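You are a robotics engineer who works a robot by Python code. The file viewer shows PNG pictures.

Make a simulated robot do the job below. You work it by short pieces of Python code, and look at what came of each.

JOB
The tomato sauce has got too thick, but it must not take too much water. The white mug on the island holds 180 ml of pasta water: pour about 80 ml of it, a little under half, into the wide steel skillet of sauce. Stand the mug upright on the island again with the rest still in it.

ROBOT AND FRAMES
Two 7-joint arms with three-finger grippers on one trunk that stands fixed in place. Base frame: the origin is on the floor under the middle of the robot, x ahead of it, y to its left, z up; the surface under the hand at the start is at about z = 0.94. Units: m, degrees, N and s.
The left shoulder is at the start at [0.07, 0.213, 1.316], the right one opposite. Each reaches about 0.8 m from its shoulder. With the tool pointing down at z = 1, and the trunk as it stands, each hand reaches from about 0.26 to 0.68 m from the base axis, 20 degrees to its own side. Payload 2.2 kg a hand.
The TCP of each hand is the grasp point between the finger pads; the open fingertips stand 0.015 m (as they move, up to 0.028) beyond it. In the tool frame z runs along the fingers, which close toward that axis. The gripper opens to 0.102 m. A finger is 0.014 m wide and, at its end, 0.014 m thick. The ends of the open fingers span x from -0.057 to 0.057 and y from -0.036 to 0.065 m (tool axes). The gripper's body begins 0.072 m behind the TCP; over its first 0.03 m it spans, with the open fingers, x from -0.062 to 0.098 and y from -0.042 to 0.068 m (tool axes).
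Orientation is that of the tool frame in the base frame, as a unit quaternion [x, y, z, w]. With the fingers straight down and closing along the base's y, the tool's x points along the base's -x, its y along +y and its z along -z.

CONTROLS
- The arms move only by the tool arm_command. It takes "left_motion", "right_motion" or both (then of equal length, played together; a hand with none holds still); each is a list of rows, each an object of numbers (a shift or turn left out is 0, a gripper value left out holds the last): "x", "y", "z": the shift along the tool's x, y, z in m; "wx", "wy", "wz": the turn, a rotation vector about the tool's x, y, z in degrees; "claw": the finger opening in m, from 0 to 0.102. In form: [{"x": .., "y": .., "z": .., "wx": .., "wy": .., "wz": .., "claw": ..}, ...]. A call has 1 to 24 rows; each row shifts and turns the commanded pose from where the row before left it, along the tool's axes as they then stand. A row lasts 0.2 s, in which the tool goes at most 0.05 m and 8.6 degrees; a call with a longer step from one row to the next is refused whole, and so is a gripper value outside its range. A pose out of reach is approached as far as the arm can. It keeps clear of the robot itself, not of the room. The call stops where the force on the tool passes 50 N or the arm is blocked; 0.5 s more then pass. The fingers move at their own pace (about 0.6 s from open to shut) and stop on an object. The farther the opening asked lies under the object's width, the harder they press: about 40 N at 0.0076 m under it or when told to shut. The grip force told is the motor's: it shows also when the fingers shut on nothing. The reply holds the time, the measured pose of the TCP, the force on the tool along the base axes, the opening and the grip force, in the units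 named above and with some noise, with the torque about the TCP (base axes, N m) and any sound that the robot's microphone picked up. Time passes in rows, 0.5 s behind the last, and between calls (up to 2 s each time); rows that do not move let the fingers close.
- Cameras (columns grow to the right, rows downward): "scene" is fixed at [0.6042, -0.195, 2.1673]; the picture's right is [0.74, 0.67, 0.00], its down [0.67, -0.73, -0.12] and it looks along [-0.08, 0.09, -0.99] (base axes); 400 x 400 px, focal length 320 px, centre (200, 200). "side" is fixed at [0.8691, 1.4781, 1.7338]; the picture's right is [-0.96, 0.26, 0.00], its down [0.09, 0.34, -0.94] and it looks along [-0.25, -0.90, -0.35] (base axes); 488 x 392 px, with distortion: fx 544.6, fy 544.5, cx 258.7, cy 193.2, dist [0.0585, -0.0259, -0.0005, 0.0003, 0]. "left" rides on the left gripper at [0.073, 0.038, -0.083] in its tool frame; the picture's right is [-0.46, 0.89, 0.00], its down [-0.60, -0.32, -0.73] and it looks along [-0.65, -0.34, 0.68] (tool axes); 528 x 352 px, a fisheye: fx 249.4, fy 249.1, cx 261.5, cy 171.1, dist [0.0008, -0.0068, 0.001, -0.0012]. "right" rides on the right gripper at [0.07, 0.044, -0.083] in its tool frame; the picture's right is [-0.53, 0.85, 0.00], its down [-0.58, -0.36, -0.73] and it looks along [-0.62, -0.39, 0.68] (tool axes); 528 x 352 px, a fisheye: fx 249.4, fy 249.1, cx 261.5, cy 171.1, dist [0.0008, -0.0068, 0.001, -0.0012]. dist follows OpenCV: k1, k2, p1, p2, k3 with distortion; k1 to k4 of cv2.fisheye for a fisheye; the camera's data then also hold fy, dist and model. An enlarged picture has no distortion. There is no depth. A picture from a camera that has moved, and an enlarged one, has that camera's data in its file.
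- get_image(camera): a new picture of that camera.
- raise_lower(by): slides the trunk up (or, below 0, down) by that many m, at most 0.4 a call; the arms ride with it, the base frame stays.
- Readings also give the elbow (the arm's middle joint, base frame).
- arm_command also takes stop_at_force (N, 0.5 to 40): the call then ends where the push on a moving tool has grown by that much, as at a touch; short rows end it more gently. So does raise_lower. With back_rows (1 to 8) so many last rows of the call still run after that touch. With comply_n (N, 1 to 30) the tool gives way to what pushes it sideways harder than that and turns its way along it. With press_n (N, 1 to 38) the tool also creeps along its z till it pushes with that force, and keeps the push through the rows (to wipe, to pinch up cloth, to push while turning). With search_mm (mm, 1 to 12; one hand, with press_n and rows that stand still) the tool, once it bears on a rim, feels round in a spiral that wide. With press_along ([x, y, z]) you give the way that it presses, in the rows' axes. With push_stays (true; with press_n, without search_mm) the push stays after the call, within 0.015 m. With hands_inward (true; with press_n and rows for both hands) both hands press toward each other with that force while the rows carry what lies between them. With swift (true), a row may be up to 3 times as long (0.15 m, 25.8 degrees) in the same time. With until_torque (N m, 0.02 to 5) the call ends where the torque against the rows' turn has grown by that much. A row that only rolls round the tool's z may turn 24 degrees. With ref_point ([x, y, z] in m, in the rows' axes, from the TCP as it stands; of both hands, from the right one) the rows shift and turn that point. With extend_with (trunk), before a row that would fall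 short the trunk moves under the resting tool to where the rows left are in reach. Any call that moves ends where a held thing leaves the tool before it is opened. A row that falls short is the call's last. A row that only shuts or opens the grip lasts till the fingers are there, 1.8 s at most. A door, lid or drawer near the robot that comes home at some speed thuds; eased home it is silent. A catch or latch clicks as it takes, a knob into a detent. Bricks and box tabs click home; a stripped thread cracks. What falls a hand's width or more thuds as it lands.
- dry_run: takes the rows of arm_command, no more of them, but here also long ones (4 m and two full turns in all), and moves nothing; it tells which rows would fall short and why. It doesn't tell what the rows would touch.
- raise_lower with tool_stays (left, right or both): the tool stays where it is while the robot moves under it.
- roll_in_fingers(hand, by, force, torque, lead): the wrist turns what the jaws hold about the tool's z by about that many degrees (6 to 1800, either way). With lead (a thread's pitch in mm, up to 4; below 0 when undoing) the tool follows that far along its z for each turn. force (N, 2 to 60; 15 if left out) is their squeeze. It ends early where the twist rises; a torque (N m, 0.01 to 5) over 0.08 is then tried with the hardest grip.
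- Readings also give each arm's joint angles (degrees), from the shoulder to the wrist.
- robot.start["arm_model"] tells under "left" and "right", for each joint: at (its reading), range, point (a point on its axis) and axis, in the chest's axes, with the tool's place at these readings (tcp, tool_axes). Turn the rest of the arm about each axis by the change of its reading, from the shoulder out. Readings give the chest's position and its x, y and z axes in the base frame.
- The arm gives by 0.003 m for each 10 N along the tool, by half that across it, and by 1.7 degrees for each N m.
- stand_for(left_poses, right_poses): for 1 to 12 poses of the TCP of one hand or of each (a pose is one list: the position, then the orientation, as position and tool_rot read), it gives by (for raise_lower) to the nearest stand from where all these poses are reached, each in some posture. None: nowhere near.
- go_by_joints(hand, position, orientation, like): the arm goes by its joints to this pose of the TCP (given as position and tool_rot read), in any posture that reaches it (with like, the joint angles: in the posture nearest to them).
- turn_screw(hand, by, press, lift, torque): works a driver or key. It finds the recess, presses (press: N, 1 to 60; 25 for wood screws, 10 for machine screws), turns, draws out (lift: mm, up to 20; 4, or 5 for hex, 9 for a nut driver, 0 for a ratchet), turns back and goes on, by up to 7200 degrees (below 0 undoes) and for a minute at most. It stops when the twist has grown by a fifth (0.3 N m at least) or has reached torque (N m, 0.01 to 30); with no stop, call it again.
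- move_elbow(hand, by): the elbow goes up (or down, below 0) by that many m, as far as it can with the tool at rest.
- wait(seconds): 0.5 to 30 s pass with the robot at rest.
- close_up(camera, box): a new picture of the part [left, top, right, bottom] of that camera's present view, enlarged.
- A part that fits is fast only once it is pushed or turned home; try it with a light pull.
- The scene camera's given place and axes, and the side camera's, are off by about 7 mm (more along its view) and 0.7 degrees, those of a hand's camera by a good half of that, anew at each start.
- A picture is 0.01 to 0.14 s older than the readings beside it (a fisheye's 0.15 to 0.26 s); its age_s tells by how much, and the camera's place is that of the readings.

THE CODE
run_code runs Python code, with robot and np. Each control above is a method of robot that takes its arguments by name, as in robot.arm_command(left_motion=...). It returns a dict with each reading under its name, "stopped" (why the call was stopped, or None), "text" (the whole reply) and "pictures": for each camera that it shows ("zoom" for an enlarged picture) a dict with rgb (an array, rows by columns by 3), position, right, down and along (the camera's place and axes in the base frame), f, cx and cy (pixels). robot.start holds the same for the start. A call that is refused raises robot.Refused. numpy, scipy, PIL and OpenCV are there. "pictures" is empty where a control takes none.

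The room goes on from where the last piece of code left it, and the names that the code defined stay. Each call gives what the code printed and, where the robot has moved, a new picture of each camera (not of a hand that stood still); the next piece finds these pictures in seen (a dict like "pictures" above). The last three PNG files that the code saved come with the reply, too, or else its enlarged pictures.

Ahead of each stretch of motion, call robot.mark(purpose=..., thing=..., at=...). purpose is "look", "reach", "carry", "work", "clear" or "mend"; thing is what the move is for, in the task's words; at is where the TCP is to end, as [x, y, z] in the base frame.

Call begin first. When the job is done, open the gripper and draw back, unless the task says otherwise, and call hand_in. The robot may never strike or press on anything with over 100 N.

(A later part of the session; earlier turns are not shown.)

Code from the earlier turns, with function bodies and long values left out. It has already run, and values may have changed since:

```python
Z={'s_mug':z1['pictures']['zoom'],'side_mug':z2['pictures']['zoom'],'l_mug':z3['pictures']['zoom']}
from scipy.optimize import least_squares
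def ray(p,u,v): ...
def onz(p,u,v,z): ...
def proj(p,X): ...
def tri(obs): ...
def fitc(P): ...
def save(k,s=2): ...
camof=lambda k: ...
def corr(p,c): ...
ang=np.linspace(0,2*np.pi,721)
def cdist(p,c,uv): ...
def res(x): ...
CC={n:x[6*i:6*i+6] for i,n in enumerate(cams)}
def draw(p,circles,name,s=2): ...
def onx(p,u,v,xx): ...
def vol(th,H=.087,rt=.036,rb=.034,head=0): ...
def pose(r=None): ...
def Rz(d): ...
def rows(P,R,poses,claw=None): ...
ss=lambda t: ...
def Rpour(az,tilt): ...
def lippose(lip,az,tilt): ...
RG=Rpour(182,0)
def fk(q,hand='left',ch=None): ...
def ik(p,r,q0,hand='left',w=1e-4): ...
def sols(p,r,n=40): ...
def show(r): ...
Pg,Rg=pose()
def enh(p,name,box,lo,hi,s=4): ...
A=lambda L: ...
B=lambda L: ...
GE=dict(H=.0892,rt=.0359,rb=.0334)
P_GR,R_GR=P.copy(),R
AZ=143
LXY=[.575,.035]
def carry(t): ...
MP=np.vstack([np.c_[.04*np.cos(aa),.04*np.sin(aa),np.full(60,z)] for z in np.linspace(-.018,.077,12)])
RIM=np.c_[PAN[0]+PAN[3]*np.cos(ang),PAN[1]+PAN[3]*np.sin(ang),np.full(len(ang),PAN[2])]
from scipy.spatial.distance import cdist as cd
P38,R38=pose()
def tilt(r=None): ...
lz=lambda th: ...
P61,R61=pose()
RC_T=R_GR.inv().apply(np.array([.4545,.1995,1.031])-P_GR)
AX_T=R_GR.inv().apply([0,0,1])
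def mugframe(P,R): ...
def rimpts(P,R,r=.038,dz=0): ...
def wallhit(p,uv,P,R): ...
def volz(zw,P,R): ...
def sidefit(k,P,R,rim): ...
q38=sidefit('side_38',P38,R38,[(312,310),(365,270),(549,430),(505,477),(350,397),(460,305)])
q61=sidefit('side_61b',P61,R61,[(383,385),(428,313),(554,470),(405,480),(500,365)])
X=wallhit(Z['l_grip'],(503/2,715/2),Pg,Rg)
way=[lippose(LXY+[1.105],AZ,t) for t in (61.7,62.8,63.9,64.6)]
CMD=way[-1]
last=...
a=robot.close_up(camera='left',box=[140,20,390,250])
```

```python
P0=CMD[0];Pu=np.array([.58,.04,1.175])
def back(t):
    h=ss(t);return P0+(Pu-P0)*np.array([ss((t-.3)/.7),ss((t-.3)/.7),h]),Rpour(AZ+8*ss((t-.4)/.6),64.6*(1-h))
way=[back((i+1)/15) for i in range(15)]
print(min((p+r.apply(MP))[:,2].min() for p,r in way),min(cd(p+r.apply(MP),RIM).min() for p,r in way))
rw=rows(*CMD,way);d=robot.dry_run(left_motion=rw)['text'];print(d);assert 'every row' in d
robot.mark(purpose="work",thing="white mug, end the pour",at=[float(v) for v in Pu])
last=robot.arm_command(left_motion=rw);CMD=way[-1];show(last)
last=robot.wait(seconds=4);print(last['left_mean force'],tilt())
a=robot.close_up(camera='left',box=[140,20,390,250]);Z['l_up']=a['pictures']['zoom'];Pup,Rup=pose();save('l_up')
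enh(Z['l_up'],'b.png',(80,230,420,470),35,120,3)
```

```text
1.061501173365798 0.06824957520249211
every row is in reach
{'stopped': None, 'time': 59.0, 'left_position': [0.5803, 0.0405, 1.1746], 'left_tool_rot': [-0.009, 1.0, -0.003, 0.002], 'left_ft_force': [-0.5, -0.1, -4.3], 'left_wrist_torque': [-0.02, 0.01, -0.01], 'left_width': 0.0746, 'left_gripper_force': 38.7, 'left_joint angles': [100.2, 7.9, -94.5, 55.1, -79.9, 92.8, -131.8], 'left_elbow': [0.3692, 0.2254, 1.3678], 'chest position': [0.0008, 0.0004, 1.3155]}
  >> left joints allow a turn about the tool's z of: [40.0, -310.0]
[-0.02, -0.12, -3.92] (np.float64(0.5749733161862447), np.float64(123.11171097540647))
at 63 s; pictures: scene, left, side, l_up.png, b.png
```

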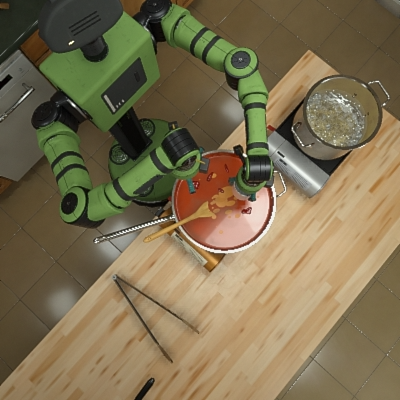

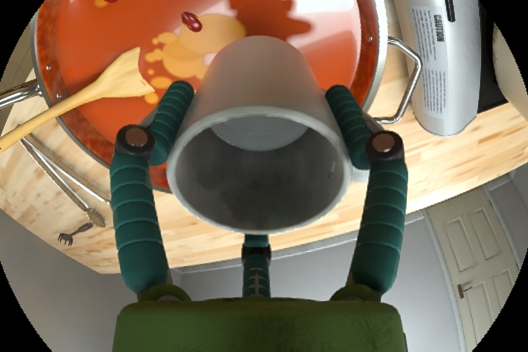

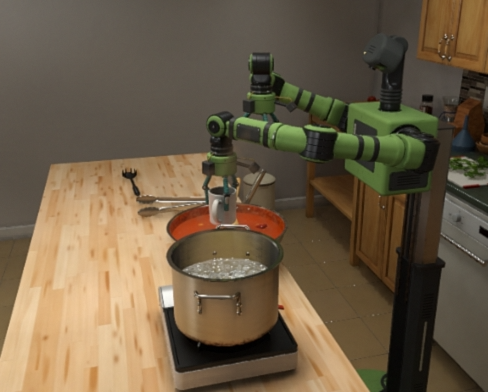

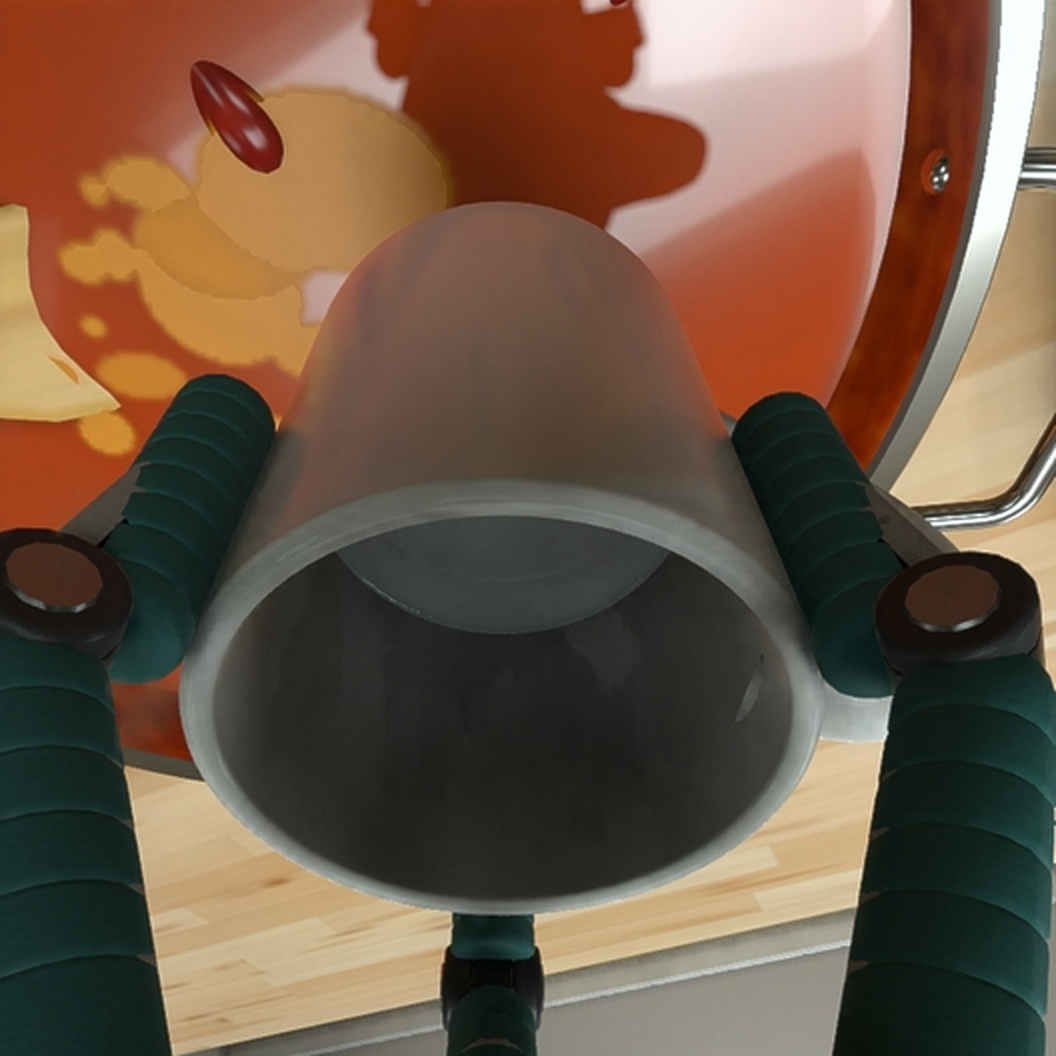

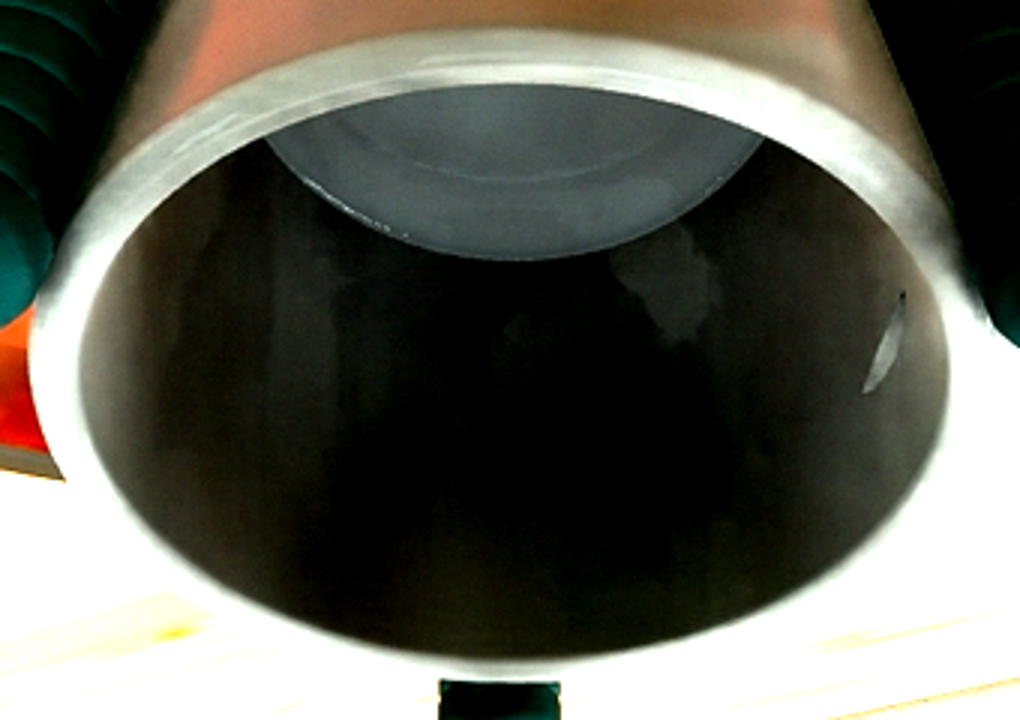

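```python
def lev(k,P,R,uvs):
    c,ax=mugframe(P,R);return np.array([wallhit(Z[k],u,P,R)[2]-c[2] for u in B(uvs)])
l0=lev('l_grip',Pg,Rg,[(515,383),(300,320),(735,318)]);l1=lev('l_up',Pup,Rup,[(515,261),(350,217),(680,217)])
poured=(l0.mean()-l1.mean())*np.pi*.0345**2*1e6;print(l0,l1,'poured ml',poured)
assert poured>72
P0=CMD[0];Pd=np.array([.4543,.1997,1.027])
def ret(t):
    h=ss(t/.6);p=P0+(Pd-P0)*h;p[2]=P0[2]+(Pd[2]-P0[2])*ss((t-.45)/.55)
    return p,Rpour(151+31*h,0)
way=[ret((i+1)/22) for i in range(22)]
cl=[round(cd(p+r.apply(MP),RIM).min(),3) for p,r in way];print(min(cl))
rw=rows(*pose(),way);d=robot.dry_run(left_motion=rw)['text'];print(d);assert 'every row' in d and min(cl)>.015
robot.mark(purpose="carry",thing="white mug",at=[.4543,.1997,1.015])
last=robot.arm_command(left_motion=rw);CMD=way[-1];show(last);print(tilt())
```

```text
[-0.0382 -0.0393 -0.0364] [-0.062  -0.0616 -0.0619] poured ml 89.42111974383461
0.022
every row is in reach
{'stopped': None, 'time': 68.1, 'left_position': [0.4553, 0.202, 1.0272], 'left_tool_rot': [-0.276, 0.961, 0.003, 0.002], 'left_ft_force': [-0.2, 1.1, -3.8], 'left_wrist_torque': [0.0, -0.03, 0.03], 'left_width': 0.0746, 'left_gripper_force': 38.8, 'left_joint angles': [90.6, 47.9, -105.2, 107.1, -94.3, 76.0, -88.3], 'left_elbow': [0.2915, 0.4187, 1.3087], 'chest position': [0.0006, 0.0006, 1.3155]}
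  >> left joints allow a turn about the tool's z of: [80.0, -260.0]
(np.float64(0.4133877608685419), np.float64(-130.28793501171904))
at 68 s; pictures: scene, left, side
```

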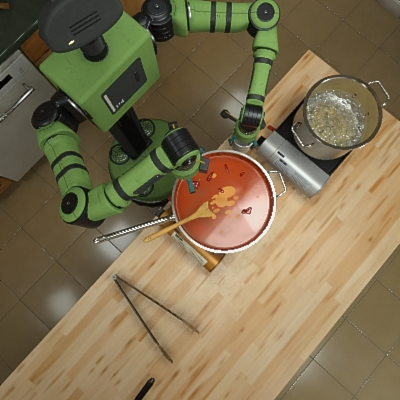

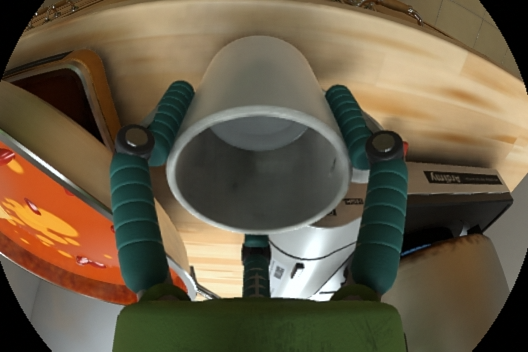

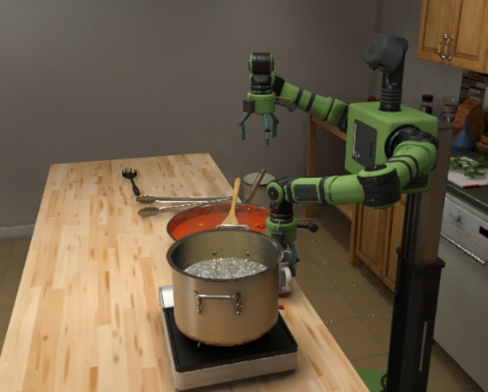

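```python
P,R=pose()
way=[(np.array([.4543+(P[0]-.4543)*k,.1995+(P[1]-.1995)*k,z]),RG) for k,z in((.5,1.023),(0,1.0195),(0,1.017),(0,1.0155),(0,1.0145),(0,1.0135))]
last=robot.arm_command(left_motion=rows(P,R,way),stop_at_force=4);show(last);print(tilt())
last=robot.wait(seconds=.5);print(last['left_mean force'],last['left_position'])
```

```text
{'stopped': None, 'time': 69.5, 'left_position': [0.4542, 0.1996, 1.0147], 'left_tool_rot': [-0.276, 0.961, 0.001, -0.002], 'left_ft_force': [0.0, 0.1, -2.0], 'left_wrist_torque': [-0.03, -0.03, 0.0], 'left_width': 0.0746, 'left_gripper_force': 38.5, 'left_joint angles': [89.1, 47.3, -105.6, 106.4, -95.1, 74.7, -88.3], 'left_elbow': [0.293, 0.4154, 1.3024], 'chest position': [0.0005, 0.0005, 1.3156]}
  >> left joints allow a turn about the tool's z of: [80.0, -260.0]
(np.float64(0.11446679114636119), np.float64(15.984779603108402))
[-0.07, -0.42, -1.77] [0.4541, 0.1997, 1.0146]
at 70 s; pictures: scene, left, side
```

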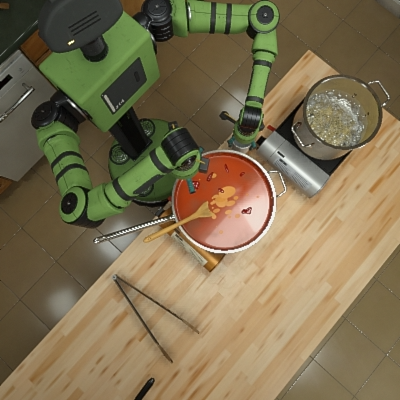

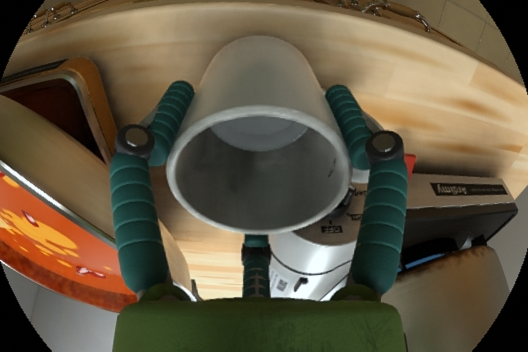

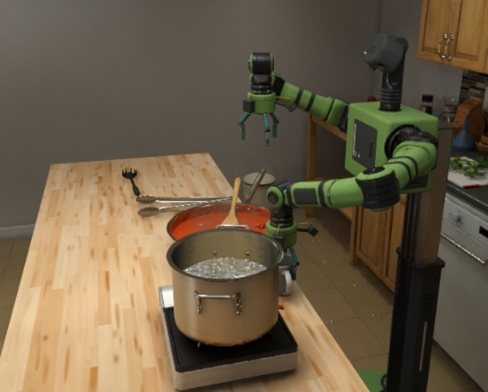

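```python
P,R=pose();Pf=np.array([.41,.21,1.19])
robot.mark(purpose="clear",thing="white mug",at=[float(v) for v in Pf])
last=robot.arm_command(left_motion=[dict(claw=.096)]);show(last)
assert last['left_width']>.09
P,R=pose()
def up(t):
    p=P+(Pf-P)*ss((t-.4)/.6);p[2]=P[2]+(Pf[2]-P[2])*ss(t);return p,R
last=robot.arm_command(left_motion=rows(P,R,[up((i+1)/10) for i in range(10)]));show(last)
p=robot.get_image(camera='left')['pictures']['left'];c=proj(p,[.455,.2,1.0])[0]
a=robot.close_up(camera='left',box=[int(c[0]-70),max(0,int(c[1]-65)),int(c[0]+70),int(c[1]+70)]);Z['l_end']=a['pictures']['zoom'];save('l_end')
a=robot.close_up(camera="scene",box=[130,90,340,300]);Z['s_end']=a['pictures']['zoom'];save('s_end')
a=robot.close_up(camera="side",box=[140,160,320,310]);Z['side_end']=a['pictures']['zoom'];save('side_end')
```

```text
{'stopped': None, 'time': 71.3, 'left_position': [0.4519, 0.1997, 1.0133], 'left_tool_rot': [-0.275, 0.961, 0.0, -0.001], 'left_ft_force': [0.6, -0.1, 0.5], 'left_wrist_torque': [0.06, 0.0, -0.03], 'left_width': 0.0946, 'left_gripper_force': 0.0, 'left_joint angles': [88.9, 47.4, -105.6, 106.3, -95.3, 74.6, -88.3], 'left_elbow': [0.2928, 0.4143, 1.3068], 'chest position': [-0.0005, -0.0004, 1.3163]}
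  >> left joints allow a turn about the tool's z of: [80.0, -260.0]
{'stopped': None, 'time': 73.7, 'left_position': [0.4127, 0.2097, 1.191], 'left_tool_rot': [-0.275, 0.961, 0.0, -0.001], 'left_ft_force': [-0.3, 0.1, 0.0], 'left_wrist_torque': [0.0, -0.03, 0.02], 'left_width': 0.0946, 'left_gripper_force': 0.1, 'left_joint angles': [109.6, 54.3, -95.6, 116.3, -75.1, 94.3, -86.0], 'left_elbow': [0.2583, 0.4405, 1.3743], 'chest position': [-0.0001, -0.001, 1.312]}
  >> left joints allow a turn about the tool's z of: [80.0, -260.0]
at 74 s; pictures: scene, left, side, l_end.png, s_end.png, side_end.png
```

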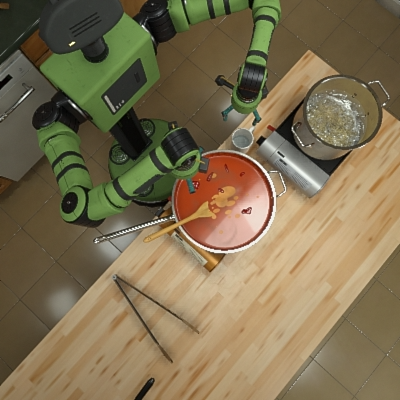

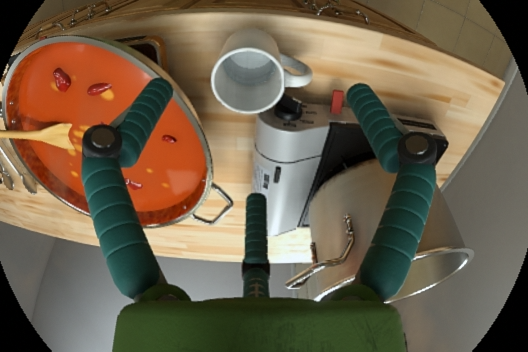

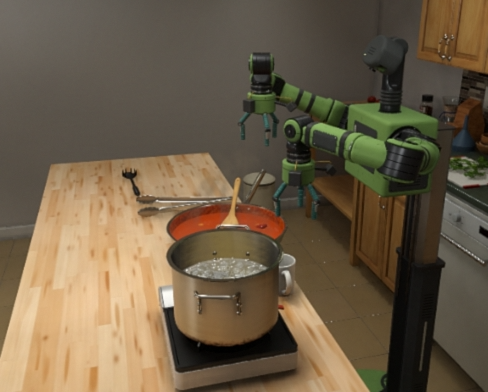

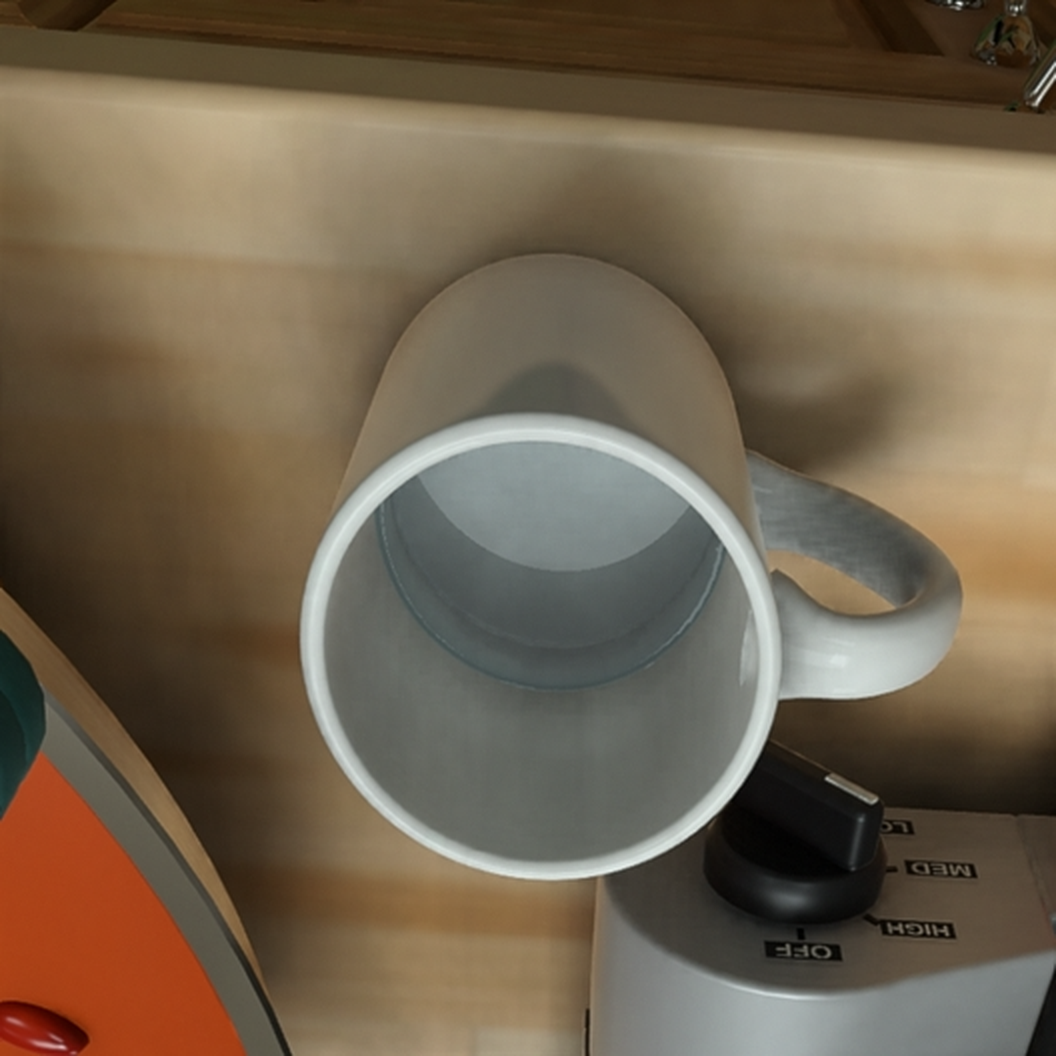

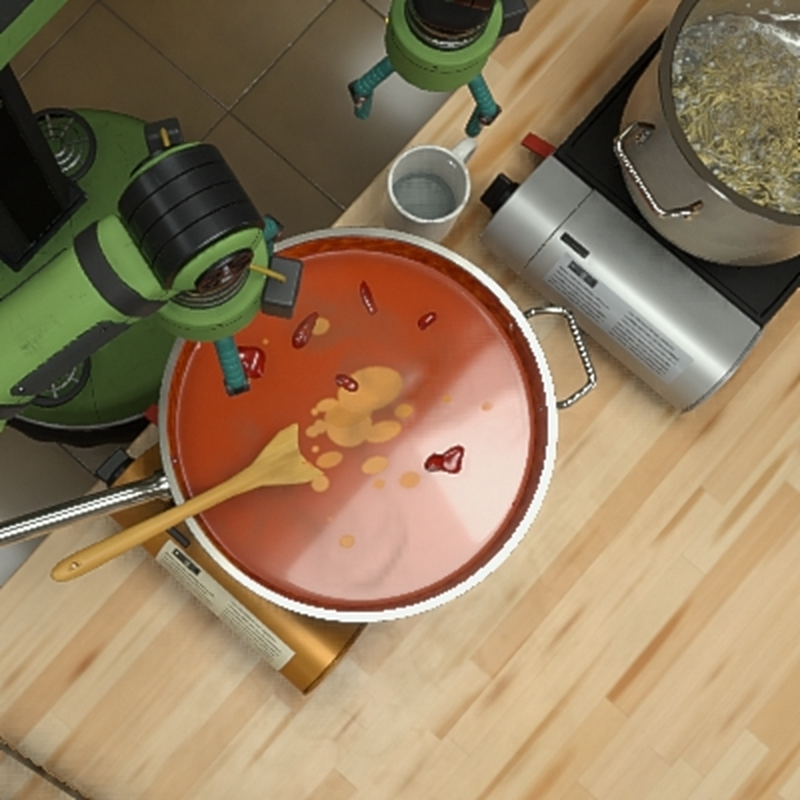

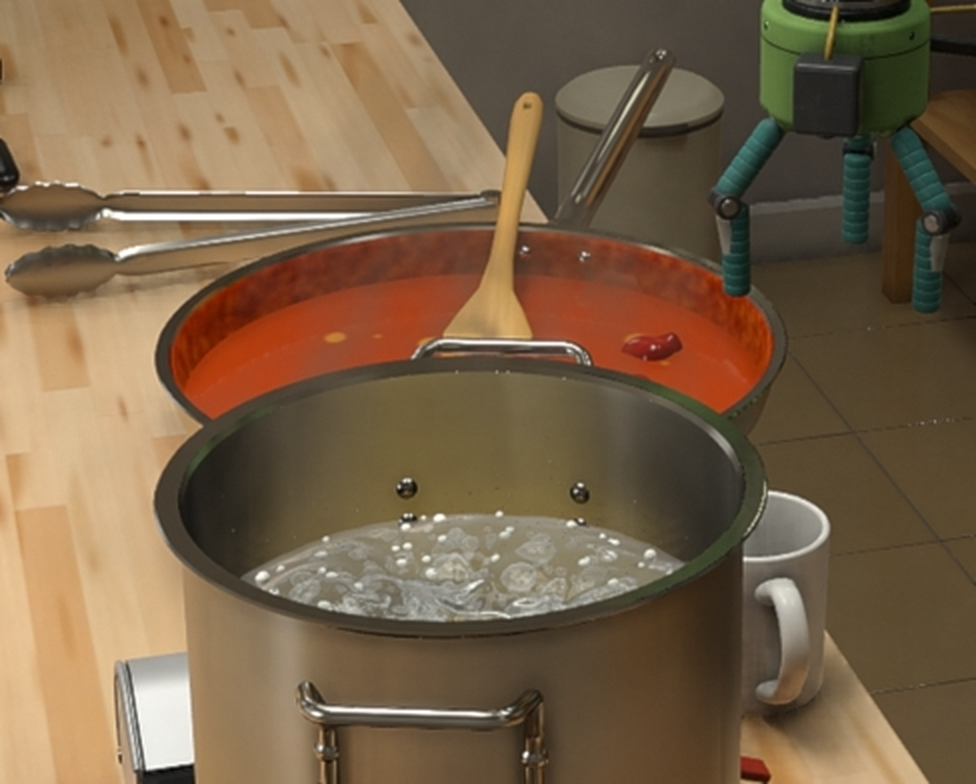

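Request:
hand_in()

```text
Handed in.
```

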